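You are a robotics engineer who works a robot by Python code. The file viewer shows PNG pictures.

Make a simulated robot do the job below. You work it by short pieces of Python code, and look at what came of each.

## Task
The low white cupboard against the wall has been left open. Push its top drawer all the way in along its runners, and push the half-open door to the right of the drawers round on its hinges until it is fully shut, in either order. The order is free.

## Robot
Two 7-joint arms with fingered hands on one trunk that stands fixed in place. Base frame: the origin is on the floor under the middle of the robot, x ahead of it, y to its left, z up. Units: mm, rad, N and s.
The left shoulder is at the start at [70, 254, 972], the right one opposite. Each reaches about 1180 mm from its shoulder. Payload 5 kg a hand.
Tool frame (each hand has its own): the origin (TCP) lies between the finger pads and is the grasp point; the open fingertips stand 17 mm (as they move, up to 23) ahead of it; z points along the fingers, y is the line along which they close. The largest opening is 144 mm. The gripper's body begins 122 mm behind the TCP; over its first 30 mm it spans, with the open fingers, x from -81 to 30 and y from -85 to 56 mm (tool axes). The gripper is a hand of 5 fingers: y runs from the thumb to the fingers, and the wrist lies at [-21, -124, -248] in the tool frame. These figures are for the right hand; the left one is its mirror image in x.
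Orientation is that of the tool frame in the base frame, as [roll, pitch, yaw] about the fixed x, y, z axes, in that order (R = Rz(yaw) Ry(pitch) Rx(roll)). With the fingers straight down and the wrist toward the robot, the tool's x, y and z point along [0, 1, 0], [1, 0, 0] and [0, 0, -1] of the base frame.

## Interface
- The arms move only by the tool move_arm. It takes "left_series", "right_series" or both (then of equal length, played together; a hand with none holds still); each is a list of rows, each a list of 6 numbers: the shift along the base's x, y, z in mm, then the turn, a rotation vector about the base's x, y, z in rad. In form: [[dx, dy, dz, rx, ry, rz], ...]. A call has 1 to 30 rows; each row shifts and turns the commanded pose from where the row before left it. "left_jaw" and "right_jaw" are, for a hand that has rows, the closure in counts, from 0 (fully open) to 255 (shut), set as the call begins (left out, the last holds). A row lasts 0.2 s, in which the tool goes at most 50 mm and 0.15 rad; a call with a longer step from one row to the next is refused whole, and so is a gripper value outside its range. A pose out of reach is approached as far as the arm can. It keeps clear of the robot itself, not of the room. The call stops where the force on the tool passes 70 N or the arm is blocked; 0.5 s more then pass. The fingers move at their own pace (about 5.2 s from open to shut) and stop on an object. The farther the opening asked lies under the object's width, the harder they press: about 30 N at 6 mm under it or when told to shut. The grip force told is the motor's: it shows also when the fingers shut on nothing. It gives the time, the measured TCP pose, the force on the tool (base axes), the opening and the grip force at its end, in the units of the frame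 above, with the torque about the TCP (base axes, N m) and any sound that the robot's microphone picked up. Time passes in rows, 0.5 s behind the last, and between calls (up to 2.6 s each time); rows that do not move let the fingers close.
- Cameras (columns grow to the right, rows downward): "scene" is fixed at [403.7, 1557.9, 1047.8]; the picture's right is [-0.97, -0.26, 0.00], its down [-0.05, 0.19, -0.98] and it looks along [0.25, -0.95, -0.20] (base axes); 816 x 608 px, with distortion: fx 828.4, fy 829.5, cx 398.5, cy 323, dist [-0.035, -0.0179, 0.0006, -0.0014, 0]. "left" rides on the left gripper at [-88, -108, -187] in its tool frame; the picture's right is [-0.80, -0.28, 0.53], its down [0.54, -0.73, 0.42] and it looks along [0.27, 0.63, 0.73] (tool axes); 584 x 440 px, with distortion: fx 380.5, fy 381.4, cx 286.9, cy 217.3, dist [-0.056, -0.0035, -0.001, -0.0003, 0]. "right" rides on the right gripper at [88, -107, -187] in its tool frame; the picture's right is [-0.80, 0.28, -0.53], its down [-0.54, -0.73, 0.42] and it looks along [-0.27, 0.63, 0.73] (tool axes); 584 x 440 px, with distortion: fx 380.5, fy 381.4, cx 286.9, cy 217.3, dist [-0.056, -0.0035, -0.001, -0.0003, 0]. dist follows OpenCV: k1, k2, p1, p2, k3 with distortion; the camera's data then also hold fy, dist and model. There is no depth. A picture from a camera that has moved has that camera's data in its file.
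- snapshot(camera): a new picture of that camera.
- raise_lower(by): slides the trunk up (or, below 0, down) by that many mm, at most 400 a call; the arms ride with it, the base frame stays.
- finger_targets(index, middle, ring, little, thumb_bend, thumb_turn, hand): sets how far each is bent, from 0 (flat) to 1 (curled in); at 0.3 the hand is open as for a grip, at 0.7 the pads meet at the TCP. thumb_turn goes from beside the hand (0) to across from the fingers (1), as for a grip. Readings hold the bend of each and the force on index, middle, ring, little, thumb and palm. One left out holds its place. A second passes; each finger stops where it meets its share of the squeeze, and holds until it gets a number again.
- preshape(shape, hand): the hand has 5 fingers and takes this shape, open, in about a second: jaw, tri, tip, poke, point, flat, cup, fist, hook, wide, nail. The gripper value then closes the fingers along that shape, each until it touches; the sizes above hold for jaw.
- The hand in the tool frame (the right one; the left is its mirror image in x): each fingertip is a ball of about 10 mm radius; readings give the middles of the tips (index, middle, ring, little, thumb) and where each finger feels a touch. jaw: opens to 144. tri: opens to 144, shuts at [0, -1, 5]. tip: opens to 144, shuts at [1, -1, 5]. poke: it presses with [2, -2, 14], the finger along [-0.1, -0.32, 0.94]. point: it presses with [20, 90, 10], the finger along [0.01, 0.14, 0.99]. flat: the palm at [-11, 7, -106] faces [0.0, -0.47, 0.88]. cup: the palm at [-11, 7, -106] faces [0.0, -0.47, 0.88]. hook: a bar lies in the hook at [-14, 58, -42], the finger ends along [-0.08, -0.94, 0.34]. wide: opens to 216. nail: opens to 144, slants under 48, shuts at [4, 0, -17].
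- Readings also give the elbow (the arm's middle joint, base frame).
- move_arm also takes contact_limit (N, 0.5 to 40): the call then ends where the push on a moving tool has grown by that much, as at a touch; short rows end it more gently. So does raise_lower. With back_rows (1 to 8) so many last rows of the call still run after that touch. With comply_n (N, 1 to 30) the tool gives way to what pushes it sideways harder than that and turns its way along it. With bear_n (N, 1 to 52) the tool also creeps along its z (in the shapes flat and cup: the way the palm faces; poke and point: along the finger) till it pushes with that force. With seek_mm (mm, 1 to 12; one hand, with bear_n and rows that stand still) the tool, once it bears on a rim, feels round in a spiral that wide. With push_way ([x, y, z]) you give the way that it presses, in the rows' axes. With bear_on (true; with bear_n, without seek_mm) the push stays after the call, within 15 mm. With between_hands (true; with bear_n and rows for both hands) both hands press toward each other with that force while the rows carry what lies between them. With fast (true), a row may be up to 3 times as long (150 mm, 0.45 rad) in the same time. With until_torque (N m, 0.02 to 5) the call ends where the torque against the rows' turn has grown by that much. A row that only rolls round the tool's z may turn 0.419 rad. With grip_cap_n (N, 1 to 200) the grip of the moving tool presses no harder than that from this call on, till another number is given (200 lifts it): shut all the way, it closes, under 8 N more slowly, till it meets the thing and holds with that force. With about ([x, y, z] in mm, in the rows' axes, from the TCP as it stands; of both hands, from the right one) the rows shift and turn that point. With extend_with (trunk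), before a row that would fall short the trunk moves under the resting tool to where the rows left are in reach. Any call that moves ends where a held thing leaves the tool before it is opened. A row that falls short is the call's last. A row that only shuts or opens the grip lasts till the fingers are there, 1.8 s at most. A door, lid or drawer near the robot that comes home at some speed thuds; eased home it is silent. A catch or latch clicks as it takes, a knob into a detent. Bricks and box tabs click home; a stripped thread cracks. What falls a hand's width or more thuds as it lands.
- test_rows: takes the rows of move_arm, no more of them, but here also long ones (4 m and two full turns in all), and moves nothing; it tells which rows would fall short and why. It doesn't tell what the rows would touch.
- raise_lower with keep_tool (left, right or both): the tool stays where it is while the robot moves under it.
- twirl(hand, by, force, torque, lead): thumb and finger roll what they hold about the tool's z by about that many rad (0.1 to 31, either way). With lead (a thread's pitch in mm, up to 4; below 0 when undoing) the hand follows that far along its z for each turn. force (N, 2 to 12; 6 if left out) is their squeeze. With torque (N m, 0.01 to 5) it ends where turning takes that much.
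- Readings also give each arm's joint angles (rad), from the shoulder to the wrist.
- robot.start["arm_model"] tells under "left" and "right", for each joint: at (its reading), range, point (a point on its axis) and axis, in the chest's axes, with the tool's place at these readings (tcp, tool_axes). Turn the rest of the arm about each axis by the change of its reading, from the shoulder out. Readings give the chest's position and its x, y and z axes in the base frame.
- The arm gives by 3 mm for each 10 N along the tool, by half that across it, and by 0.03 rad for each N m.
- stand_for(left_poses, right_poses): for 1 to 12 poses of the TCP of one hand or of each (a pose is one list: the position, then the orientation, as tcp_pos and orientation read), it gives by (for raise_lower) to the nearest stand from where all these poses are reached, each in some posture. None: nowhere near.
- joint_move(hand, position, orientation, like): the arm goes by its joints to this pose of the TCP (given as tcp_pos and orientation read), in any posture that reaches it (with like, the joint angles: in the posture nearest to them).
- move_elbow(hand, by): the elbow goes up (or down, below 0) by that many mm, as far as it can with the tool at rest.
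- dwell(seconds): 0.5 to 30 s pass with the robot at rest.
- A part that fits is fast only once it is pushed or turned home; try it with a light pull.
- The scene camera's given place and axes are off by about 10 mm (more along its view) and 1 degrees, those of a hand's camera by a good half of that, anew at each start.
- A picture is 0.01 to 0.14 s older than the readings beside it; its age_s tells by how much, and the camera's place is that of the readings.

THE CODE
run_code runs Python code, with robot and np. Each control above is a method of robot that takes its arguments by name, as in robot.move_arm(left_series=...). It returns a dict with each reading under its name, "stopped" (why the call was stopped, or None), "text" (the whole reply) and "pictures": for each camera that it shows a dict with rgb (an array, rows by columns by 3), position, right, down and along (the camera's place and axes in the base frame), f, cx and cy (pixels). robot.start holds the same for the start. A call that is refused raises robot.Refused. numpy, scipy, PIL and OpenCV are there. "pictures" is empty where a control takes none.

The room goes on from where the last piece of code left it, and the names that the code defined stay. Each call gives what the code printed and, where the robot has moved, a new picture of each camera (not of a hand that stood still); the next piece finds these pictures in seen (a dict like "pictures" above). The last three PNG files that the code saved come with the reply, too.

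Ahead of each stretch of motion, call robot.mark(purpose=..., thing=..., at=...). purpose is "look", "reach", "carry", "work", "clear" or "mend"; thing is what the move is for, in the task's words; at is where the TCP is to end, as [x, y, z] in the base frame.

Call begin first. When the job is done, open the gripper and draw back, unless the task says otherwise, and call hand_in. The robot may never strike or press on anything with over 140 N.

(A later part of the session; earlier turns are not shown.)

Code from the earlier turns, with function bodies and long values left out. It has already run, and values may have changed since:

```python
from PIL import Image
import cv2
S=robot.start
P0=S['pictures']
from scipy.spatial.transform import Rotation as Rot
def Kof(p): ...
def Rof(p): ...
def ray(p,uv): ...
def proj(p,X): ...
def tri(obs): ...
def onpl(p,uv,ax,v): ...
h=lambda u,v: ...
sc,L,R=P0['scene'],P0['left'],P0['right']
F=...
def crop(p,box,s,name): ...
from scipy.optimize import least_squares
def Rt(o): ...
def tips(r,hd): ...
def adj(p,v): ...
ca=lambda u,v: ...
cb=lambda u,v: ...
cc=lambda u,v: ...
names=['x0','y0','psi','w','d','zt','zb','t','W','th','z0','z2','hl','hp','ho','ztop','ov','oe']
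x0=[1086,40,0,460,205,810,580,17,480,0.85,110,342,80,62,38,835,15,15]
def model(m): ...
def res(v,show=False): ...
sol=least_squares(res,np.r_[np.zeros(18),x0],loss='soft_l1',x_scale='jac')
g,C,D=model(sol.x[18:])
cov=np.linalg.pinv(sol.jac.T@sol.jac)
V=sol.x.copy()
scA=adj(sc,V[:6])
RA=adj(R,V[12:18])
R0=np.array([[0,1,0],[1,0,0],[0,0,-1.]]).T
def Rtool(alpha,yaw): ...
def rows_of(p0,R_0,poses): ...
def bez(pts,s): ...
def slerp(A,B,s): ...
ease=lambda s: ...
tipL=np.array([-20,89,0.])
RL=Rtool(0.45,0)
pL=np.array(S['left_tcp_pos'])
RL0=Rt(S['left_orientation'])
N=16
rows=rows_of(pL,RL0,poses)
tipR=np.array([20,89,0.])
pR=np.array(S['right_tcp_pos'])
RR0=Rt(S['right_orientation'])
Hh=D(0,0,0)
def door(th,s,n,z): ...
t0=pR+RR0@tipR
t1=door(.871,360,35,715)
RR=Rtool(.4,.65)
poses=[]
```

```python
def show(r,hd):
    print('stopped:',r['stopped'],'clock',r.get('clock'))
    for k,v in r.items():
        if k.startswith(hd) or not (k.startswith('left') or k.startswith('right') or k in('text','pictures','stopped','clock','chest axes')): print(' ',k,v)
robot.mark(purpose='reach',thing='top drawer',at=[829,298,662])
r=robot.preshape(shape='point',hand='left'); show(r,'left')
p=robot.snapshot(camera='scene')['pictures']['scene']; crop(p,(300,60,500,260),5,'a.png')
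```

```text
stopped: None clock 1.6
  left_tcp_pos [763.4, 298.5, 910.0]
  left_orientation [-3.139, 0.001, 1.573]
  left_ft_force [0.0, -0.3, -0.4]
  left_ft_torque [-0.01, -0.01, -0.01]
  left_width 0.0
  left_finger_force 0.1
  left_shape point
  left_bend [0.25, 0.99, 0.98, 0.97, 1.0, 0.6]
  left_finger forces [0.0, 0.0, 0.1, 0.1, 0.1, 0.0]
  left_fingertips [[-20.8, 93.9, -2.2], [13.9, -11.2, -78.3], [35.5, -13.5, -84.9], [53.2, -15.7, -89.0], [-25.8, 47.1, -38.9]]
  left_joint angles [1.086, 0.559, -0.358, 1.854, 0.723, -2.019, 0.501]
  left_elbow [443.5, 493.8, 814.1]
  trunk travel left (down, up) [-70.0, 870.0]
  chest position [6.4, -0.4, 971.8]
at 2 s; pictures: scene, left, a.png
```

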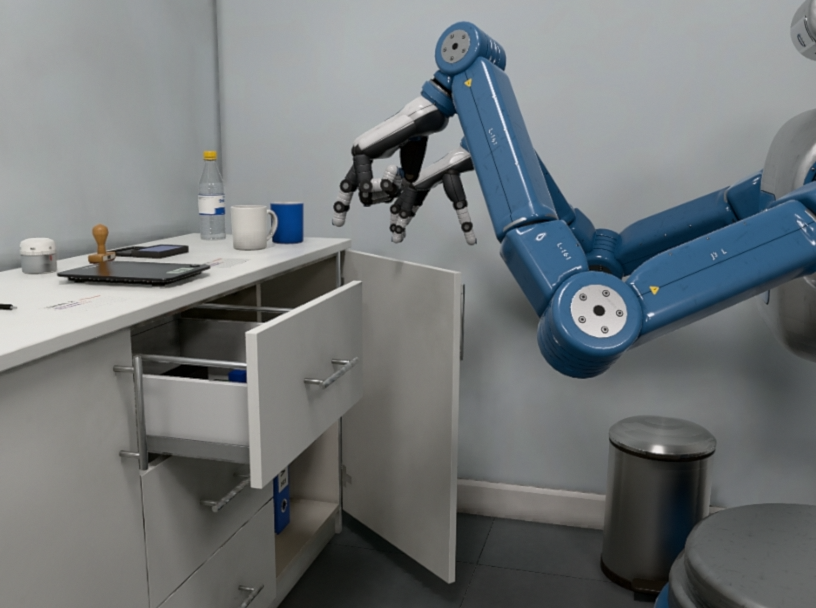

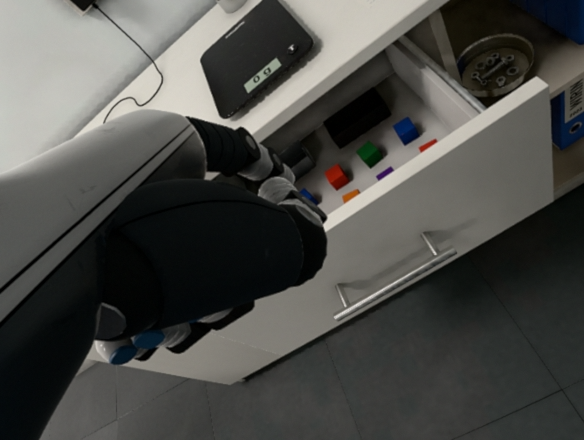

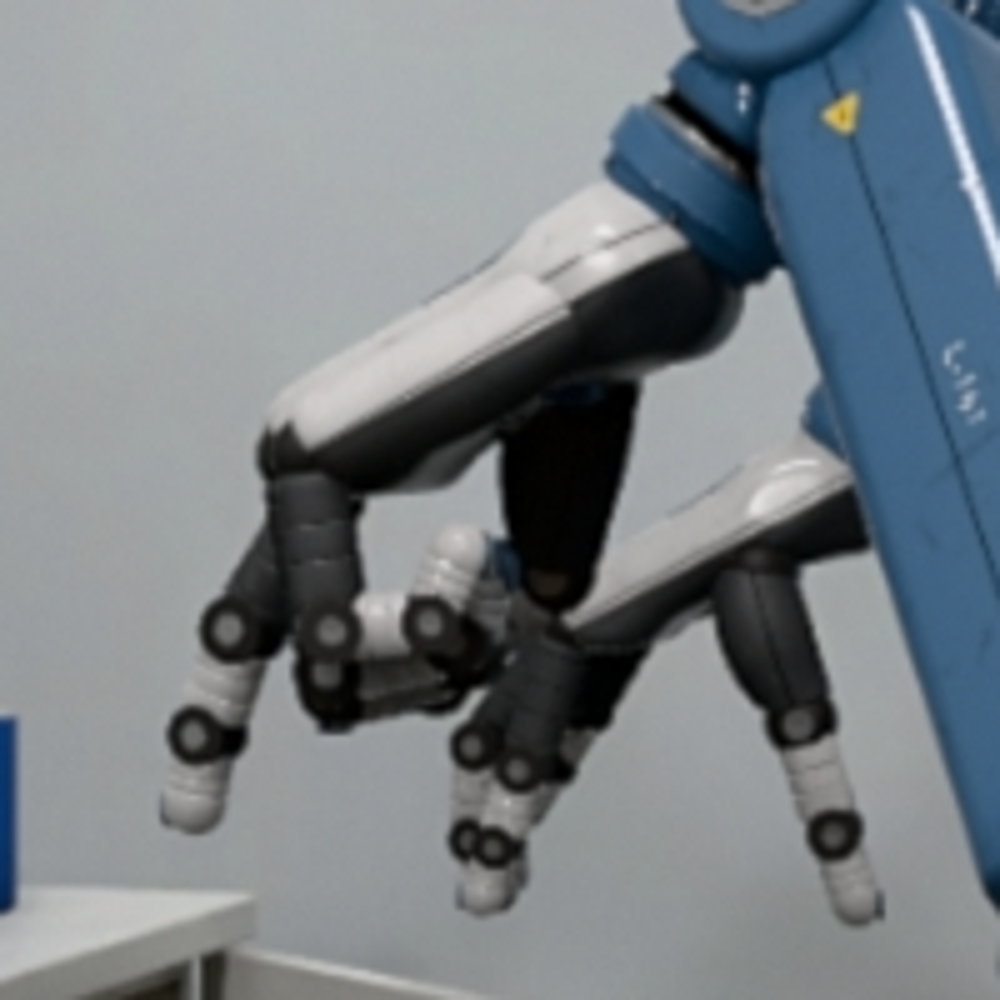

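```python
tipL=np.array([-20.8,93.9,-2.2]); RL=Rtool(0.45,0)
pL=np.array(r['left_tcp_pos']);RL0=Rt(r['left_orientation'])
t0=pL+RL0@tipL; t1=np.array([868,278,742.])
N=16;poses=[]
for i in range(1,N+1):
    s=ease(i/N);Q=slerp(RL0,RL,s);t=bez([t0,[845,278,830],[835,278,748],t1],s);poses.append((t-Q@tipL,Q))
robot.mark(purpose='reach',thing='top drawer',at=[round(float(a)) for a in poses[-1][0]])
r1=robot.move_arm(left_series=rows_of(pL,RL0,poses)); show(r1,'left'); print(tips(r1,'left').round(1))
```

```text
stopped: None clock 6.0
  left_tcp_pos [828.9, 299.2, 656.5]
  left_orientation [2.021, -0.001, 1.573]
  left_ft_force [-0.3, 0.8, 0.1]
  left_ft_torque [-0.01, -0.01, -0.01]
  left_width 0.0
  left_finger_force 0.0
  left_shape point
  left_bend [0.28, 1.0, 1.0, 1.0, 0.99, 0.87]
  left_finger forces [0.0, 0.0, 0.1, 0.0, 0.1, 0.2]
  left_fingertips [[-18.9, 89.0, -0.7], [14.0, -9.7, -82.2], [34.4, -13.8, -89.1], [52.6, -13.5, -94.9], [-25.4, 43.9, -37.0]]
  left_joint angles [0.084, 0.342, -0.127, 1.915, -0.634, -0.284, 0.939]
  left_elbow [138.3, 406.6, 531.7]
  left joints allow a turn about the tool's z of [1.92, -0.349]
  trunk travel left (down, up) [-70.0, 870.0]
  chest position [5.5, 0.1, 972.5]
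[[867.  280.3 736.9]
 [750.6 313.  683.5]
 [742.6 333.4 682.9]
 [737.5 351.6 685.7]
 [814.7 273.7 712.1]]
at 6 s; pictures: scene, left
```

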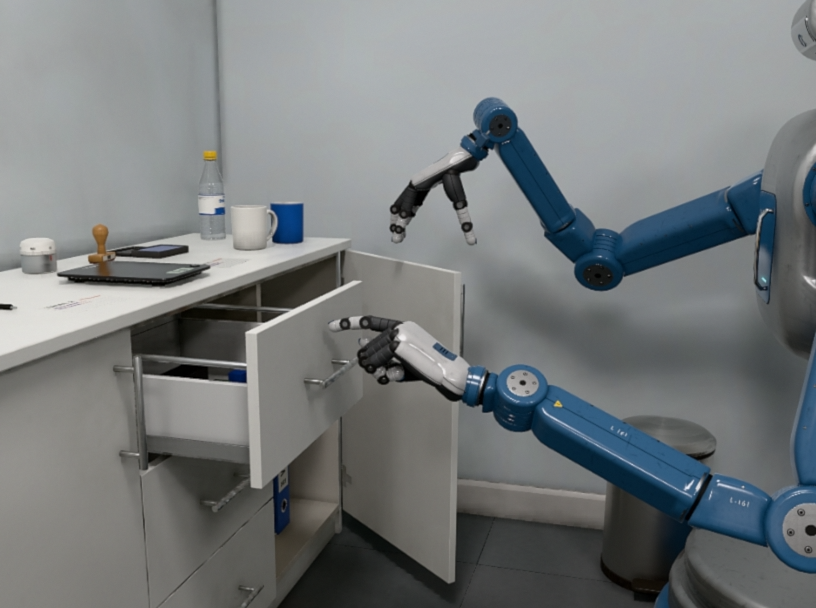

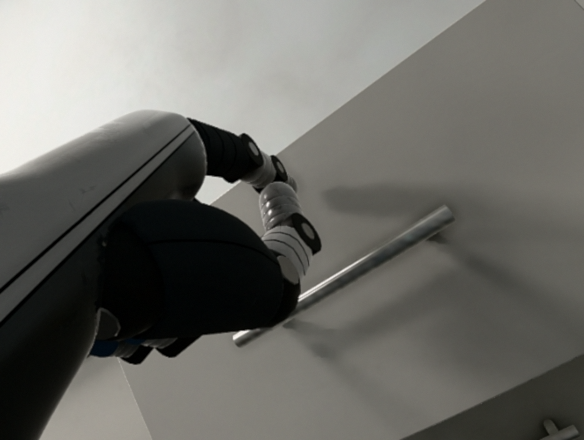

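```python
q=adj(seen['left'],V[6:12]); print(proj(q,[[857,195,661],[857,361,661],[896,214,661]]))
robot.mark(purpose='work',thing='top drawer',at=[1050,299,657])
r2=robot.move_arm(left_series=[[10,0,0,0,0,0]]*20,contact_limit=25); show(r2,'left'); print(tips(r2,'left').round(1))
```

```text
[[448.86858528 212.79788228]
 [237.6157239  340.49228768]
 [422.69228397 232.04647653]]
stopped: None clock 14.5
  left_tcp_pos [1027.8, 295.5, 656.6]
  left_orientation [2.011, -0.002, 1.568]
  left_ft_force [-3.9, -1.1, 0.5]
  left_ft_torque [0.06, -0.36, -0.03]
  left_width 0.0
  left_finger_force 0.0
  left_shape point
  left_bend [0.28, 1.0, 1.0, 1.0, 0.99, 0.87]
  left_finger forces [3.8, 0.1, 0.0, 0.1, 0.0, 0.0]
  left_fingertips [[-18.9, 89.0, -0.7], [14.0, -9.7, -82.2], [34.4, -13.8, -89.1], [52.6, -13.5, -94.9], [-25.4, 43.9, -37.0]]
  left_touch [[-13.9, 98.0, 7.6], None, None, None, None]
  left_joint angles [0.492, 0.178, -0.094, 1.342, -0.71, -0.061, 0.906]
  left_elbow [319.6, 334.6, 582.6]
  left joints allow a turn about the tool's z of [5.236, -0.524]
  trunk travel left (down, up) [-70.0, 870.0]
  chest position [5.9, 0.1, 972.0]
[[1065.   276.3  737.4]
 [ 949.3  309.7  682.9]
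 [ 941.4  330.1  682.2]
 [ 936.3  348.3  684.9]
 [1013.   270.   712. ]]
at 14 s; pictures: scene, left
```

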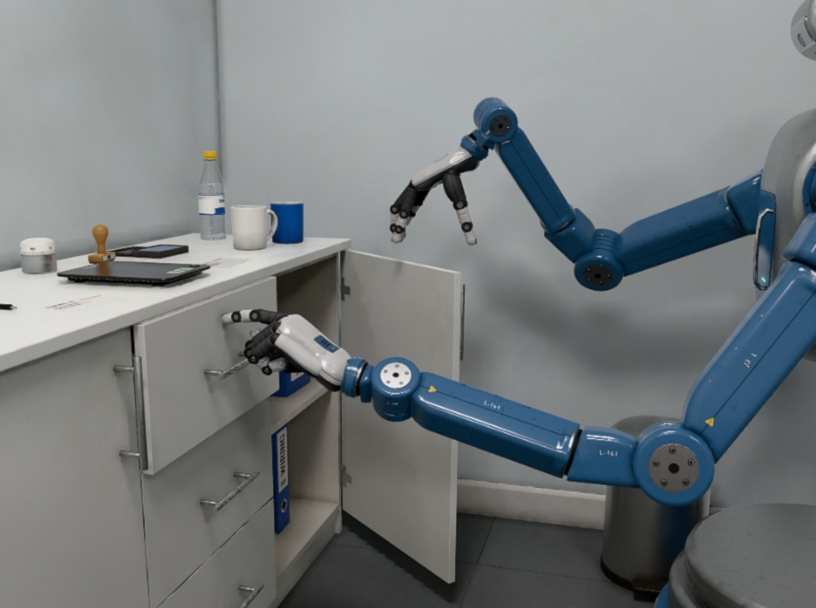

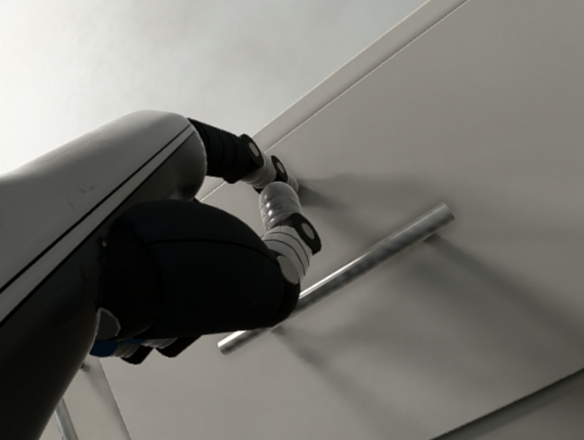

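```python
r3=robot.move_arm(left_series=[[4,0,0,0,0,0]]*3+[[2,0,0,0,0,0]]*11,contact_limit=12); show(r3,'left'); print(tips(r3,'left').round(1))
if r3.get('left_touch') and r3['left_touch'][0]: print('touch',np.array(r3['left_tcp_pos'])+Rt(r3['left_orientation'])@r3['left_touch'][0])
crop(r3['pictures']['scene'],(100,260,320,520),5,'a.png')
```

```text
stopped: stopped in row 11 (left hand): the force on the tool changed by as much as was asked; the commanded pose now lies on the row's line, as far along as the tool got clock 17.2
  left_tcp_pos [1049.6, 296.2, 659.9]
  left_orientation [2.005, 0.002, 1.564]
  left_ft_force [-3.9, -0.5, 0.5]
  left_ft_torque [0.04, -0.29, -0.06]
  left_width 136.5
  left_finger_force 0.0
  left_shape point
  left_bend [0.28, 1.0, 1.0, 1.0, 0.99, 0.87]
  left_finger forces [3.3, 0.0, 0.0, 0.1, 0.0, 0.1]
  left_fingertips [[-19.8, 89.7, -1.1], [14.0, -9.7, -82.2], [34.4, -13.8, -89.1], [52.6, -13.5, -94.9], [-25.4, 43.9, -37.0]]
  left_touch [[-15.3, 98.4, 6.8], None, None, None, None]
  left_joint angles [0.539, 0.145, -0.058, 1.262, -0.726, -0.009, 0.885]
  left_elbow [338.7, 320.6, 589.5]
  left joints allow a turn about the tool's z of [5.236, -0.349]
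  trunk travel left (down, up) [-70.0, 870.0]
  chest position [6.1, 0.2, 972.0]
  heard click
  stopped in row 11 (left hand) the force on the tool changed by as much as was asked; the commanded pose now lies on the row's line, as far along as the tool got
[[1086.2  276.3  741.8]
 [ 971.   310.8  685.7]
 [ 963.2  331.2  684.8]
 [ 958.2  349.5  687.5]
 [1034.3  271.   715.3]]
touch [1097.06079882  280.7499337   746.33875304]
Traceback (most recent call last):
  File "code8", line 4, in <module>
    crop(r3['pictures']['scene'],(100,260,320,520),5,'a.png')
         ~~~~~~~~~~~~~~^^^^^^^^^
KeyError: 'scene'
at 17 s; pictures: scene, left
```

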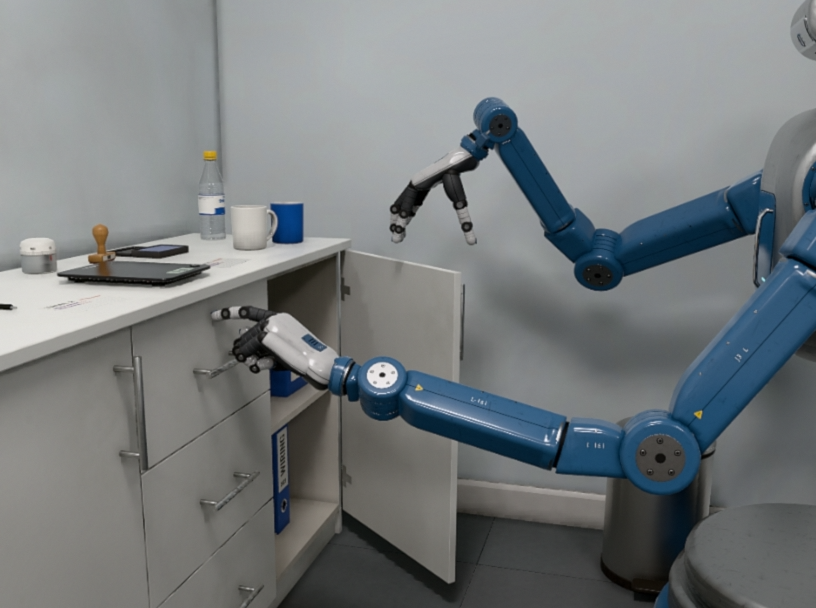

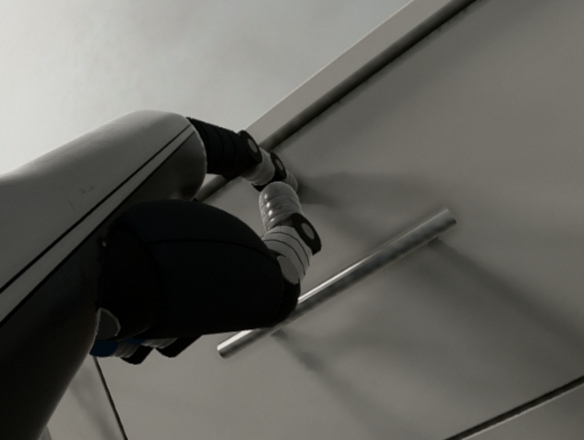

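```python
robot.mark(purpose='clear',thing='top drawer',at=[850,296,660])
ss=np.diff(ease(np.arange(9)/8))
r4=robot.move_arm(left_series=[[-200*float(a),0,0,0,0,0] for a in ss]); show(r4,'left')
AM=S['arm_model']; CH=np.array(S['chest position']); CA=np.array(S['chest axes']).T
def fk(hd,q):
    m=AM[hd];Rm=np.eye(3);t=np.zeros(3);ps=[];ax=[]
    for i in range(7):
        p=np.array(m['point'][i]);a=np.array(m['axis'][i]);a=a/np.linalg.norm(a)
        ps.append(CH+CA@(Rm@p+t));ax.append(CA@Rm@a)
        Q=Rot.from_rotvec(a*(q[i]-m['at'][i])).as_matrix(); t=Rm@(p-Q@p)+t; Rm=Rm@Q
    return CH+CA@(Rm@m['tcp']+t),CA@Rm@np.array(m['tool_axes']).T,np.array(ps),np.array(ax)
def follow(hd,q,poses):
    q=np.array(q,float);out=[]
    for p,Q in poses:
        for _ in range(30):
            x,M,ps,ax=fk(hd,q);J=np.r_[np.cross(ax,x-ps).T/1000,ax.T]
            q+=0.3*np.linalg.pinv(J)@np.r_[(p-x)/1000,Rot.from_matrix(Q@M.T).as_rotvec()]
        out.append((q.copy(),ps))
    return out
o=follow('left',S['left_joint angles'],poses);print('left predicted',o[-1][0].round(2),o[-1][1][3].round(),'real',r1['left_joint angles'],r1['left_elbow'])
tipR=np.array([19,89,-.7]);YW=.5
t0=pR+RR0@tipR;t1=door(.871,350,32,725);RR=Rtool(.45,YW)
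posesR=[]
for i in range(1,N+1):
    s=ease(i/N);Q=slerp(RR0,RR,s);t=bez([t0,door(.871,320,50,865),door(.871,350,75,760),t1],s);posesR.append((t-Q@tipR,Q))
arc=[]
for th in np.linspace(.871,0,8):
    Q=Rtool(.45,YW*th/.871);arc.append((door(th,350,10,725)-Q@tipR,Q))
def indoor(X,th=.871):
    d=X-Hh;return np.array([-d[0]*np.sin(th)+d[1]*np.cos(th),-d[0]*np.cos(th)-d[1]*np.sin(th),d[2]]).round()
for (q,ps),(p,Q) in zip(follow('right',S['right_joint angles'],posesR+arc),posesR+arc):
    print(q.round(2),ps[3].round(),ps[5].round(),'tip',indoor(p+Q@tipR),'thumb',indoor(p+Q@[39,15,-20]),'cam',indoor(p+Q@[88,-107,-187]))
```

```text
stopped: None clock 19.2
  left_tcp_pos [848.4, 298.4, 656.9]
  left_orientation [2.021, -0.001, 1.575]
  left_ft_force [0.2, -0.7, -0.2]
  left_ft_torque [0.02, -0.02, -0.02]
  left_width 0.0
  left_finger_force 0.1
  left_shape point
  left_bend [0.28, 1.0, 1.0, 1.0, 0.99, 0.87]
  left_finger forces [0.1, 0.1, 0.0, 0.0, 0.0, 0.0]
  left_fingertips [[-20.1, 88.8, -0.1], [14.0, -9.7, -82.2], [34.4, -13.8, -89.1], [52.6, -13.5, -94.9], [-25.4, 43.9, -37.0]]
  left_joint angles [0.122, 0.33, -0.129, 1.868, -0.62, -0.272, 0.918]
  left_elbow [160.2, 401.1, 535.6]
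  left joints allow a turn about the tool's z of [2.094, -0.524]
  trunk travel left (down, up) [-70.0, 870.0]
  chest position [5.1, 0.6, 972.2]
left predicted [ 0.08  0.28 -0.08  1.9  -0.47 -0.24  0.73] [141. 381. 526.] real [0.084, 0.342, -0.127, 1.915, -0.634, -0.284, 0.939] [138.3, 406.6, 531.7]
[ 1.03  0.41 -0.48  1.77  0.56 -1.89  0.54] [ 459. -427.  774.] [ 685. -225. 1084.] tip [310. -63. 839.] thumb [379. -30. 857.] cam [ 505.   13. 1023.]
[ 1.    0.43 -0.46  1.81  0.56 -1.87  0.54] [ 449. -438.  765.] [ 671. -237. 1078.] tip [311. -53. 840.] thumb [380. -19. 857.] cam [ 508.   30. 1019.]
[ 0.95  0.47 -0.42  1.88  0.57 -1.83  0.53] [ 432. -454.  751.] [ 650. -254. 1068.] tip [313. -39. 842.] thumb [382.  -2. 855.] cam [ 514.   56. 1011.]
[ 0.87  0.52 -0.38  1.97  0.59 -1.76  0.51] [ 407. -475.  731.] [ 623. -277. 1050.] tip [315. -21. 842.] thumb [384.  18. 850.] cam [520.  89. 997.]
[ 0.77  0.57 -0.32  2.05  0.6  -1.65  0.49] [ 372. -497.  708.] [ 594. -302. 1024.] tip [319.  -2. 839.] thumb [386.  39. 840.] cam [527. 125. 975.]
[ 0.64  0.62 -0.25  2.12  0.6  -1.51  0.46] [ 328. -518.  682.] [ 566. -327.  990.] tip [323.  16. 831.] thumb [389.  60. 826.] cam [533. 161. 945.]
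[ 0.49  0.65 -0.17  2.17  0.6  -1.32  0.41] [ 277. -532.  656.] [ 542. -351.  947.] tip [328.  31. 820.] thumb [392.  77. 806.] cam [538. 194. 907.]
[ 0.33  0.66 -0.1   2.19  0.61 -1.11  0.34] [ 225. -539.  632.] [ 524. -372.  898.] tip [334.  43. 805.] thumb [394.  89. 783.] cam [541. 221. 863.]
[ 0.2   0.66 -0.06  2.18  0.63 -0.89  0.26] [ 179. -539.  615.] [ 513. -388.  846.] tip [339.  49. 788.] thumb [395.  96. 759.] cam [540. 240. 817.]
[ 0.11  0.66 -0.05  2.14  0.67 -0.66  0.16] [ 146. -540.  607.] [ 510. -401.  796.] tip [343.  52. 771.] thumb [395.  98. 735.] cam [537. 252. 771.]
[ 0.06  0.68 -0.09  2.07  0.74 -0.44  0.07] [ 128. -548.  610.] [ 514. -409.  750.] tip [346.  50. 756.] thumb [394.  96. 713.] cam [532. 257. 729.]
[ 0.06  0.74 -0.17  2.    0.81 -0.23 -0.  ] [ 125. -565.  624.] [ 522. -414.  710.] tip [348.  46. 744.] thumb [393.  90. 696.] cam [525. 256. 693.]
[ 0.09  0.8  -0.29  1.93  0.85 -0.04 -0.03] [ 134. -583.  644.] [ 532. -416.  680.] tip [349.  41. 735.] thumb [391.  83. 682.] cam [518. 253. 665.]
[ 0.14  0.84 -0.39  1.88  0.86  0.1  -0.02] [ 147. -595.  658.] [ 542. -416.  658.] tip [350.  37. 729.] thumb [389.  77. 673.] cam [512. 248. 645.]
[ 0.17  0.86 -0.45  1.84  0.84  0.18  0.  ] [ 156. -599.  665.] [ 549. -416.  645.] tip [350.  33. 726.] thumb [387.  73. 668.] cam [508. 244. 633.]
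[ 0.19  0.86 -0.47  1.83  0.84  0.2   0.01] [ 159. -600.  667.] [ 551. -416.  641.] tip [350.  32. 725.] thumb [387.  71. 667.] cam [506. 243. 630.]
[ 0.22  0.82 -0.49  1.81  0.83  0.17 -0.01] [ 174. -585.  655.] [ 565. -400.  641.] tip [350.  10. 725.] thumb [387.  49. 667.] cam [506. 221. 630.]
[ 0.2   0.6  -0.36  1.8   0.78  0.02 -0.14] [ 182. -509.  594.] [ 582. -348.  641.] tip [349. -34. 725.] thumb [388.   3. 667.] cam [519. 166. 630.]
[ 0.22  0.4  -0.28  1.76  0.68 -0.08 -0.22] [ 198. -427.  555.] [ 603. -300.  641.] tip [342. -77. 725.] thumb [383. -43. 667.] cam [526. 110. 630.]
[ 0.26  0.22 -0.22  1.69  0.57 -0.13 -0.29] [ 219. -349.  538.] [ 630. -256.  641.] tip [ 330. -118.  725.] thumb [374. -88. 667.] cam [527.  54. 630.]
[ 0.31  0.07 -0.16  1.6   0.47 -0.13 -0.34] [ 245. -281.  537.] [ 660. -215.  641.] tip [ 312. -158.  725.] thumb [ 358. -131.  667.] cam [521.  -0. 630.]
[ 0.37 -0.06 -0.09  1.49  0.38 -0.1  -0.4 ] [ 273. -222.  550.] [ 695. -179.  641.] tip [ 290. -196.  725.] thumb [ 338. -172.  667.] cam [510. -53. 630.]
[ 0.46 -0.17 -0.01  1.35  0.31 -0.04 -0.45] [ 304. -175.  574.] [ 732. -147.  641.] tip [ 264. -230.  725.] thumb [ 313. -210.  667.] cam [ 493. -103.  630.]
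[ 0.56 -0.26  0.08  1.18  0.25  0.04 -0.51] [ 340. -139.  606.] [ 772. -121.  641.] tip [ 233. -261.  725.] thumb [ 284. -245.  667.] cam [ 471. -151.  630.]
at 19 s; pictures: scene, left
```

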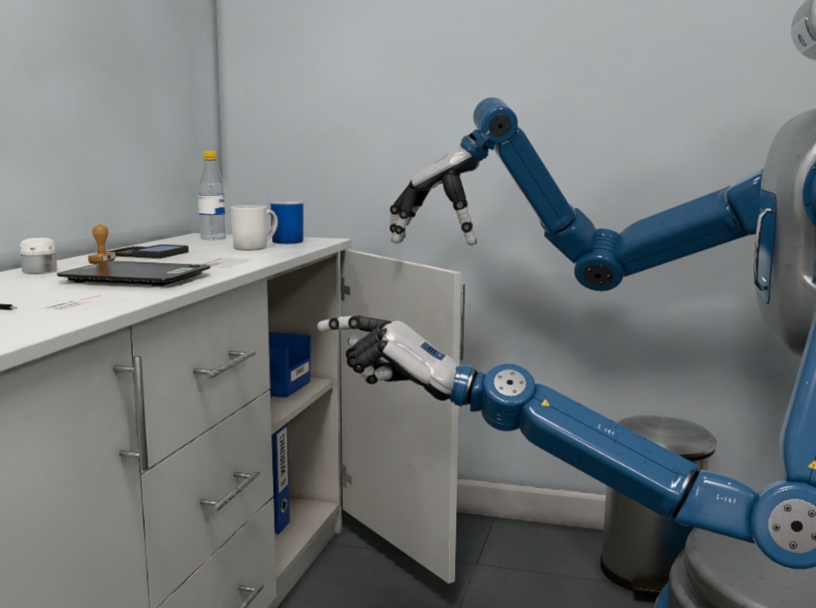

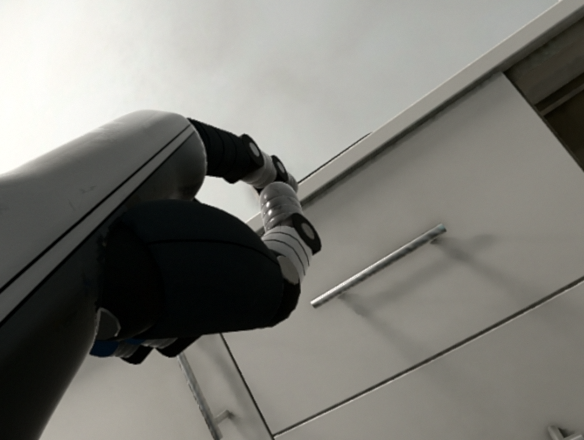

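```python
def swivel(hd,q):
    _,_,ps,_=fk(hd,q);s,e,w=ps[1],ps[3],ps[5];u=(w-s)/np.linalg.norm(w-s);d=np.array([0,0,-1.]);d-=u*(u@d);d/=np.linalg.norm(d);o=np.cross(u,d)
    return round(abs(np.arctan2((e-s)@o,(e-s)@d)),2)
print([swivel('left',x['left_joint angles']) for x in(S,r1,r2,r3,r4)],swivel('right',S['right_joint angles']))
cloud=np.array([[17,86,-25,11],[15,75,-55,12],[10,45,-105,16],[25,44,-37,11],[27,10,-30,13],[18,-20,-65,18],[5,-40,-130,27],[-14,40,-35,13],[-14,0,-45,12],[-62,40,-50,12],[-66,45,-110,16],[88,-107,-187,35]])
def clear(p,Q,th):
    m1=m2=1e9
    for c in cloud:
        s,n,z=indoor(p+Q@c[:3],th)
        m1=min(m1,np.linalg.norm([max(s-472,0),max(n,-17-n,0),max(z-777,0)])-c[3])
        m2=min(m2,np.linalg.norm([s-429,max(n-38,-n,0),max(z-742,0)])-c[3]-6)
    return m1,m2
def plan(al,yw,rr,roll=0,z=730):
    RR=Rot.from_euler('z',yw).as_matrix()@Rot.from_euler('x',roll).as_matrix()@Rtool(al,0);P=[]
    for i in range(1,N+1):
        s=ease(i/N);Q=slerp(RR0,RR,s);t=bez([t0,door(.871,rr,45,865),door(.871,rr,65,765),door(.871,rr,30,z)],s);P.append((t-Q@tipR,Q))
    return P,RR
for al in(.45,.7):
  for yw in(.1,.2,.3):
    for roll in(0,.5):
      for rr in(320,):
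        P,RR=plan(al,yw,rr,roll);o=follow('right',S['right_joint angles'],P)
        print(al,yw,roll,rr,'elbow min',round(min(ps[3][1] for q,ps in o)),o[-1][1][3].round(),'wrist',o[-1][1][5].round(),'sw',swivel('right',o[-1][0]),o[-1][0].round(2),'clear',np.round(clear(door(.871,rr,10,730)-RR@tipR,RR,.871)),np.min([clear(p,Q,.871) for p,Q in P],0).round())
```

```text
[np.float64(0.61), np.float64(0.42), np.float64(0.22), np.float64(0.17), np.float64(0.41)] 0.63
0.45 0.1 0 320 elbow min -537 [ 114. -401.  528.] wrist [ 523. -319.  646.] sw 0.4 [ 0.02  0.32 -0.1   1.96 -0.33 -0.2   0.65] clear [17. 36.] [37. 49.]
0.45 0.1 0.5 320 elbow min -502 [ 106. -306.  507.] wrist [ 518. -274.  637.] sw 0.14 [ 0.    0.11 -0.04  1.96 -0.25 -0.23  0.85] clear [16.  4.] [36. 23.]
0.45 0.2 0 320 elbow min -538 [ 120. -443.  545.] wrist [ 532. -350.  646.] sw 0.52 [ 0.04  0.42 -0.12  1.92 -0.03 -0.12  0.46] clear [18. 46.] [38. 54.]
0.45 0.2 0.5 320 elbow min -502 [ 109. -355.  515.] wrist [ 523. -305.  637.] sw 0.27 [ 0.01  0.22 -0.05  1.95  0.06 -0.19  0.67] clear [21. 14.] [41. 29.]
0.45 0.3 0 320 elbow min -538 [ 132. -493.  573.] wrist [ 543. -379.  646.] sw 0.68 [ 0.07  0.55 -0.17  1.88  0.27 -0.04  0.29] clear [20. 53.] [40. 60.]
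0.45 0.3 0.5 320 elbow min -503 [ 116. -409.  531.] wrist [ 530. -336.  637.] sw 0.43 [ 0.02  0.34 -0.09  1.92  0.37 -0.15  0.5 ] clear [21. 26.] [41. 34.]
0.7 0.1 0 320 elbow min -539 [ 142. -483.  569.] wrist [ 512. -320.  726.] sw 0.62 [ 0.09  0.52 -0.2   2.1  -0.08 -0.61  0.6 ] clear [15. 36.] [35. 46.]
0.7 0.1 0.5 320 elbow min -502 [ 125. -398.  529.] wrist [ 511. -314.  707.] sw 0.37 [ 0.05  0.32 -0.08  2.08  0.14 -0.56  0.7 ] clear [19. 20.] [39. 28.]
0.7 0.2 0 320 elbow min -541 [ 141. -499.  578.] wrist [ 521. -352.  726.] sw 0.66 [ 0.09  0.56 -0.16  2.07  0.17 -0.52  0.42] clear [16. 43.] [36. 53.]
0.7 0.2 0.5 320 elbow min -503 [ 128. -424.  538.] wrist [ 520. -345.  707.] sw 0.44 [ 0.05  0.37 -0.05  2.05  0.41 -0.52  0.52] clear [20. 25.] [40. 34.]
0.7 0.3 0 320 elbow min -542 [ 145. -523.  594.] wrist [ 533. -383.  726.] sw 0.72 [ 0.1   0.62 -0.15  2.02  0.45 -0.44  0.22] clear [17. 50.] [37. 61.]
0.7 0.3 0.5 320 elbow min -504 [ 134. -450.  550.] wrist [ 531. -376.  707.] sw 0.5 [ 0.07  0.43 -0.03  2.    0.7  -0.5   0.31] clear [21. 32.] [41. 42.]
at 19 s; pictures: none, as the robot has not moved
```

```python
pose=lambda x,hd:(np.array(x[hd+'_tcp_pos']),Rt(x[hd+'_orientation']))
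a,b=pose(r1,'left'),pose(r2,'left')
o=follow('left',r1['left_joint angles'],[(a[0]+(b[0]-a[0])*s,slerp(a[1],b[1],s)) for s in np.linspace(0,1,10)]);print(o[-1][0].round(2),o[-1][1][3].round(),r2['left_joint angles'],r2['left_elbow'])
def Rh(al,yw,ro): return Rot.from_euler('z',yw).as_matrix()@Rot.from_euler('x',ro).as_matrix()@Rtool(al,0)
def plan2(al,yw,rr,roll,z=730,pw=3):
    P=[]
    for i in range(1,N+1):
        s=ease(i/N);Q=Rh(np.pi/2+(al-np.pi/2)*s,yw*s**pw,roll*(1-(1-s)**2));t=bez([t0,door(.871,rr+25,40,865),door(.871,rr+10,60,765),door(.871,rr,30,z)],s);P.append((t-Q@tipR,Q))
    return P,Q
for yw,roll,rr in[(.2,0,320),(.2,.3,320),(.25,.3,320),(.25,.4,315),(.3,.5,315)]:
    P,RR=plan2(.45,yw,rr,roll);o=follow('right',S['right_joint angles'],P)
    print(yw,roll,rr,[round(ps[3][1]) for q,ps in o],o[-1][0].round(2),'clear',np.round(clear(door(.871,rr,10,730)-RR@tipR,RR,.871)),np.min([clear(p,Q,.871) for p,Q in P],0).round(),min(q[5] for q,_ in o))
print([indoor(p+Q@tipR).tolist() for p,Q in P])
```

```text
[ 0.5   0.17 -0.09  1.32 -0.73 -0.05  0.92] [322. 328. 583.] [0.492, 0.178, -0.094, 1.342, -0.71, -0.061, 0.906] [319.6, 334.6, 582.6]
0.2 0 320 [-426, -434, -448, -465, -485, -505, -523, -537, -542, -537, -523, -505, -485, -469, -460, -456] [ 0.04  0.46 -0.15  1.92 -0.29 -0.13  0.75] clear [18. 46.] [38. 46.] -1.8932161232701215
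0.2 0.3 320 [-426, -435, -448, -464, -480, -494, -503, -503, -494, -477, -456, -435, -418, -407, -400, -398] [ 0.02  0.32 -0.09  1.93 -0.07 -0.16  0.7 ] clear [20. 26.] [40. 37.] -1.8912645978533777
0.25 0.3 320 [-426, -435, -448, -464, -480, -495, -503, -504, -496, -481, -463, -448, -437, -430, -427, -426] [ 0.03  0.38 -0.11  1.92  0.02 -0.13  0.67] clear [20. 32.] [40. 38.] -1.891264578221196
0.25 0.4 315 [-426, -435, -448, -464, -479, -490, -495, -491, -478, -460, -441, -426, -417, -411, -409, -409] [ 0.03  0.34 -0.1   1.91  0.11 -0.15  0.66] clear [21. 28.] [41. 39.] -1.890397402471336
0.3 0.5 315 [-426, -435, -448, -463, -477, -486, -487, -479, -463, -444, -428, -419, -416, -417, -418, -419] [ 0.03  0.37 -0.1   1.91  0.27 -0.14  0.63] clear [21. 28.] [41. 37.] -1.8897453554915002
[[311.0, -63.0, 839.0], [313.0, -54.0, 840.0], [316.0, -41.0, 842.0], [320.0, -25.0, 842.0], [324.0, -8.0, 839.0], [326.0, 9.0, 832.0], [328.0, 22.0, 821.0], [327.0, 33.0, 807.0], [326.0, 40.0, 791.0], [324.0, 42.0, 775.0], [322.0, 42.0, 761.0], [320.0, 40.0, 749.0], [318.0, 36.0, 740.0], [316.0, 33.0, 734.0], [315.0, 31.0, 731.0], [315.0, 30.0, 730.0]]
at 19 s; pictures: none, as the robot has not moved
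```

```python
P,RR=plan2(.45,.3,315,.5)
arc=[]
for th in np.linspace(.871,0,10):
    u=th/.871;Q=Rh(.45,.1+.2*u,.2+.3*u);arc.append((door(th,315,10,730)-Q@tipR,Q))
for (q,ps),(p,Q),th in zip(follow('right',S['right_joint angles'],P+arc)[N:],arc,np.linspace(.871,0,10)): print(q.round(2),ps[3].round(),np.round(clear(p,Q,th)))
tt=robot.test_rows(right_series=rows_of(pR,RR0,P+arc))['text'];print(tt)
if tt.startswith('every row'):
    robot.mark(purpose='reach',thing='half-open door',at=[round(float(a)) for a in P[-1][0]])
    r5=robot.preshape(shape='point',hand='right')
    r6=robot.move_arm(right_series=rows_of(*pose(r5,'right'),P)); show(r6,'right'); print(indoor(tips(r6,'right')[0]))
```

```text
[ 0.06  0.33 -0.12  1.88  0.25 -0.15  0.61] [ 134. -404.  532.] [21. 28.]
[ 0.11  0.26 -0.13  1.85  0.19 -0.16  0.57] [ 153. -373.  526.] [22. 38.]
[ 0.15  0.2  -0.14  1.8   0.14 -0.17  0.53] [ 174. -343.  523.] [22. 43.]
[ 0.2   0.14 -0.14  1.74  0.08 -0.16  0.49] [ 196. -315.  524.] [22. 49.]
[ 0.25  0.09 -0.14  1.67  0.03 -0.15  0.46] [ 219. -290.  529.] [23. 55.]
[ 0.3   0.04 -0.13  1.59 -0.01 -0.13  0.42] [ 243. -267.  536.] [23. 61.]
[ 0.36 -0.01 -0.11  1.51 -0.06 -0.11  0.39] [ 267. -246.  547.] [23. 68.]
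[ 0.42 -0.05 -0.09  1.41 -0.1  -0.07  0.36] [ 293. -228.  560.] [22. 75.]
[ 0.48 -0.09 -0.06  1.31 -0.14 -0.04  0.33] [ 318. -212.  576.] [22. 81.]
[ 0.56 -0.12 -0.02  1.19 -0.18  0.01  0.29] [ 345. -199.  596.] [22. 88.]
every row is in reach
right fingertips at the last pose, as now bent (base frame): [[1089.0, -124.0, 720.0], [1093.0, -148.0, 715.0], [1090.0, -172.0, 714.0], [1068.0, -197.0, 718.0], [1014.0, -111.0, 574.0]]
stopped: None clock 25.1
  right_tcp_pos [793.3, -241.6, 651.9]
  right_orientation [2.028, -0.497, 1.862]
  right_ft_force [-1.0, 0.1, -0.3]
  right_ft_torque [0.01, -0.02, 0.0]
  right_width 0.1
  right_finger_force 0.0
  right_shape point
  right_bend [0.28, 1.0, 1.0, 1.0, 0.99, 0.87]
  right_finger forces [0.1, 0.0, 0.0, 0.0, 0.1, 0.1]
  right_fingertips [[18.9, 84.0, 3.5], [-13.4, -9.9, -81.8], [-34.7, -14.5, -90.2], [-53.1, -13.7, -95.2], [24.9, 44.7, -37.9]]
  right_joint angles [0.028, 0.367, -0.096, 1.925, 0.264, -0.154, 0.623]
  right_elbow [117.3, -420.4, 535.5]
  right joints allow a turn about the tool's z of [0.349, -4.712]
  trunk travel left (down, up) [-70.0, 870.0]
  chest position [5.2, -0.1, 971.5]
[317.  28. 726.]
at 25 s; pictures: scene, right
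```

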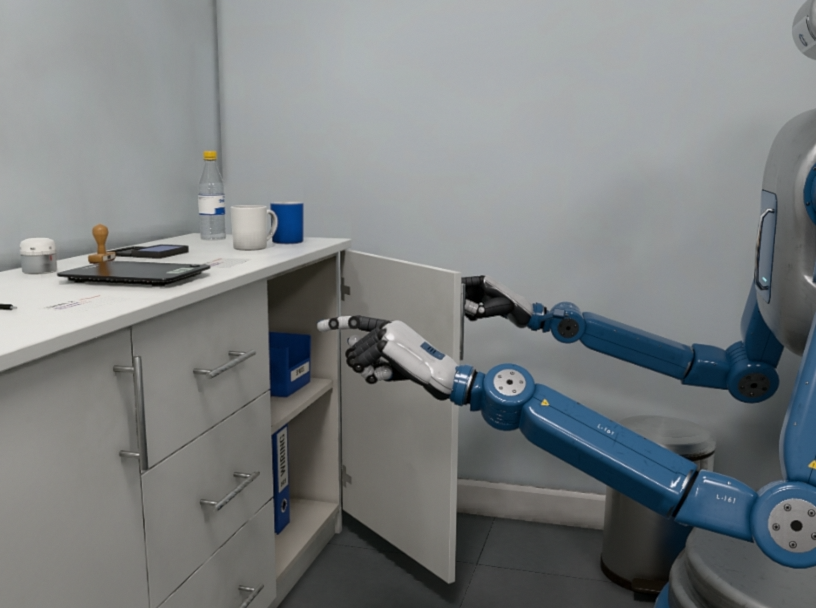

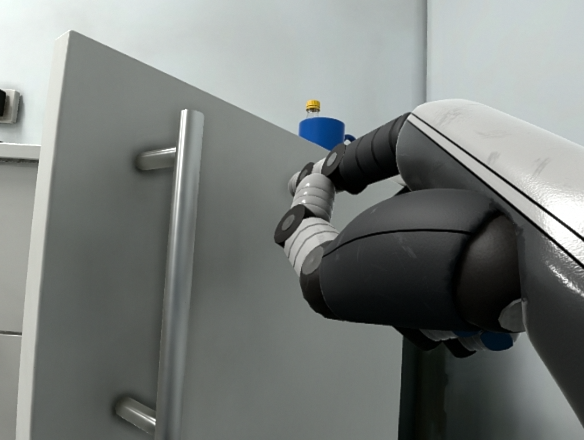

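```python
def arcpose(th,n=10):
    u=max(th,0)/.871;Q=Rh(.45,.1+.2*u,.2+.3*u);return (door(th,315,n,730)-Q@tipR,Q)
A=[arcpose(.871,20)]+[arcpose(th) for th in np.linspace(.871,.06,27)]
robot.mark(purpose='work',thing='half-open door',at=[round(float(a)) for a in arcpose(0)[0]])
r7=robot.move_arm(right_series=rows_of(*P[-1],A),contact_limit=18); show(r7,'right'); print(tips(r7,'right')[0])
def touch(x,hd):
    if x.get(hd+'_touch') and x[hd+'_touch'][0]: print('touch',pose(x,hd)[0]+pose(x,hd)[1]@x[hd+'_touch'][0])
touch(r7,'right')
```

```text
stopped: None clock 37.2
  right_tcp_pos [1031.2, -123.5, 648.0]
  right_orientation [2.018, -0.223, 1.687]
  right_ft_force [-0.3, -0.2, 0.8]
  right_ft_torque [0.02, -0.02, 0.01]
  right_width 0.1
  right_finger_force 0.1
  right_shape point
  right_bend [0.28, 1.0, 1.0, 1.0, 0.99, 0.87]
  right_finger forces [0.0, 0.0, 0.0, 0.1, 0.0, 0.0]
  right_fingertips [[18.9, 88.3, -0.5], [-13.4, -9.9, -81.8], [-34.7, -14.5, -90.2], [-53.1, -13.7, -95.2], [24.9, 44.7, -37.9]]
  right_joint angles [0.508, -0.094, -0.045, 1.281, -0.136, -0.024, 0.302]
  right_elbow [325.1, -209.2, 578.3]
  right joints allow a turn about the tool's z of [0.0, -5.411]
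  trunk travel left (down, up) [-70.0, 870.0]
  chest position [5.9, 0.3, 972.1]
  heard click
[1068.58963462 -118.35377409  730.03585547]
at 37 s; pictures: scene, right
```

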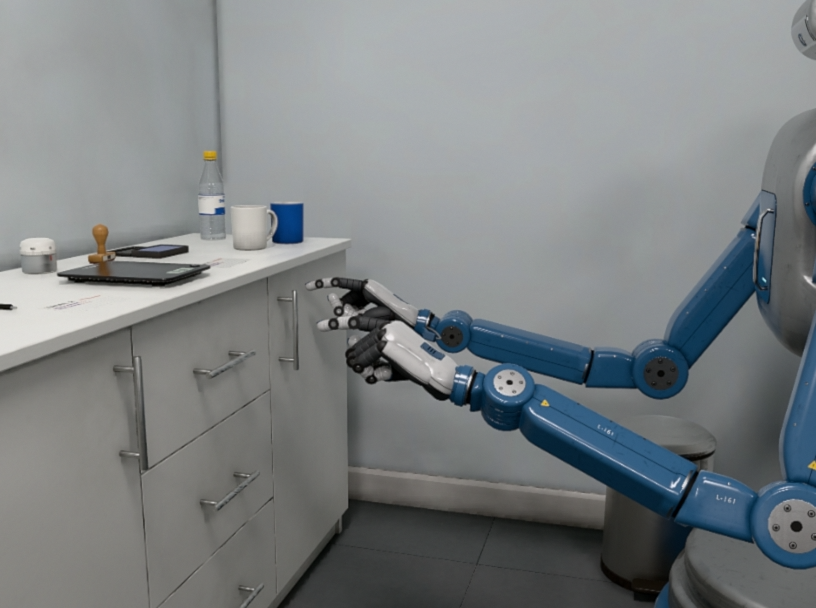

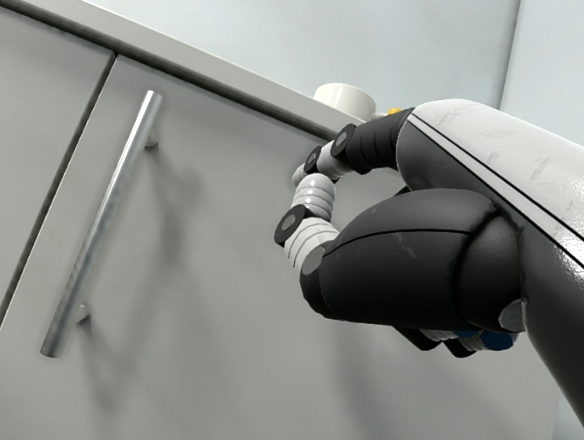

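```python
r8=robot.move_arm(right_series=[[4,0,0,0,0,0]]*3+[[2,0,0,0,0,0]]*8,contact_limit=8); show(r8,'right'); print(tips(r8,'right')[0]); touch(r8,'right')
```

```text
stopped: stopped in row 9 (right hand): the force on the tool changed by as much as was asked; the commanded pose now lies on the row's line, as far along as the tool got clock 39.4
  right_tcp_pos [1048.3, -123.1, 648.4]
  right_orientation [2.008, -0.218, 1.69]
  right_ft_force [-1.0, 0.7, -0.4]
  right_ft_torque [0.01, -0.08, -0.02]
  right_width 136.3
  right_finger_force 0.1
  right_shape point
  right_bend [0.28, 1.0, 1.0, 1.0, 0.99, 0.87]
  right_finger forces [0.6, 0.0, 0.1, 0.0, 0.0, 0.0]
  right_fingertips [[19.7, 89.4, -0.2], [-13.4, -9.9, -81.8], [-34.7, -14.5, -90.2], [-53.1, -13.7, -95.2], [24.9, 44.7, -37.9]]
  right_touch [[14.9, 97.9, 8.2], None, None, None, None]
  right_joint angles [0.545, -0.094, -0.04, 1.216, -0.136, 0.014, 0.298]
  right_elbow [339.1, -206.5, 592.8]
  right joints allow a turn about the tool's z of [0.0, -5.411]
  trunk travel left (down, up) [-70.0, 870.0]
  chest position [6.0, 0.3, 972.1]
  stopped in row 9 (right hand) the force on the tool changed by as much as was asked; the commanded pose now lies on the row's line, as far along as the tool got
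[1085.50210443 -116.93319519  731.81740792]
touch [1097.29531163 -121.14322037  734.82505685]
at 39 s; pictures: scene, right
```

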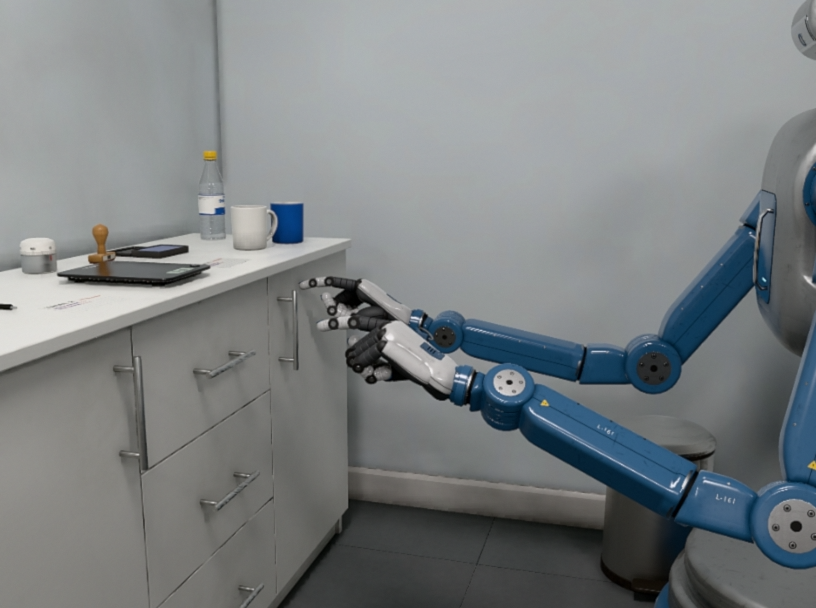

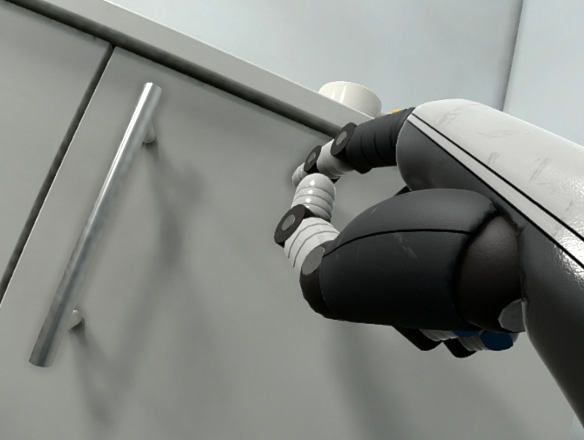

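```python
robot.mark(purpose='clear',thing='half-open door',at=[848,-183,648])
r9=robot.move_arm(right_series=[[-200*float(a),-60*float(a),0,0,0,0] for a in ss]); print(r9['stopped'],r9.get('heard'))
r10=robot.preshape(shape='jaw',hand='right')
robot.mark(purpose='clear',thing='top drawer',at=[848,298,657])
r11=robot.preshape(shape='jaw',hand='left'); print(r11['text'])
p=robot.snapshot(camera='scene')['pictures']['scene']; crop(p,(0,130,400,608),3,'a.png')
```

```text
None None
clock: 43.3
left_tcp_pos: [848.7, 299.8, 656.6]
left_orientation: [2.022, -0.002, 1.572]
left_ft_force: [0.5, -0.1, 0.3]
left_ft_torque: [0.02, 0.03, -0.03]
left_width: 135.9
left_finger_force: 0.0
left_shape: jaw
left_bend: [0.31, 0.32, 0.34, 0.37, 0.32, 0.97]
left_finger forces: [0.1, 0.0, 0.0, 0.0, 0.0, 0.0]
left_fingertips: [[-8.7, 81.1, 5.0], [15.4, 77.2, 5.8], [38.7, 75.2, 1.3], [59.7, 70.6, -21.8], [-1.5, -76.8, 5.5]]
left_joint angles: [0.126, 0.332, -0.131, 1.864, -0.616, -0.272, 0.918]
left_elbow: [159.8, 400.4, 538.4]
right_tcp_pos: [848.3, -184.2, 649.9]
right_orientation: [2.02, -0.217, 1.688]
right_ft_force: [-0.2, 0.4, -0.1]
right_ft_torque: [0.01, 0.0, 0.04]
right_width: 141.3
right_finger_force: 0.0
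right_shape: jaw
right_bend: [0.31, 0.3, 0.3, 0.31, 0.31, 0.97]
right_finger forces: [0.0, 0.0, 0.1, 0.0, 0.1, 0.0]
right_fingertips: [[7.8, 81.7, 3.4], [-15.6, 81.0, 6.2], [-39.0, 82.5, 0.3], [-60.0, 77.9, -25.0], [0.1, -82.8, 2.8]]
right_joint angles: [0.12, 0.075, -0.103, 1.845, -0.187, -0.197, 0.485]
right_elbow: [162.0, -285.1, 514.1]
trunk travel left (down, up): [-70.0, 870.0]
chest position: [4.0, 1.3, 972.3]
chest axes: [[1.0, 0.0, -0.0043], [0.0, 1.0, -0.0006], [0.0043, 0.0006, 1.0]]
at 44 s; pictures: scene, right, left, a.png
```

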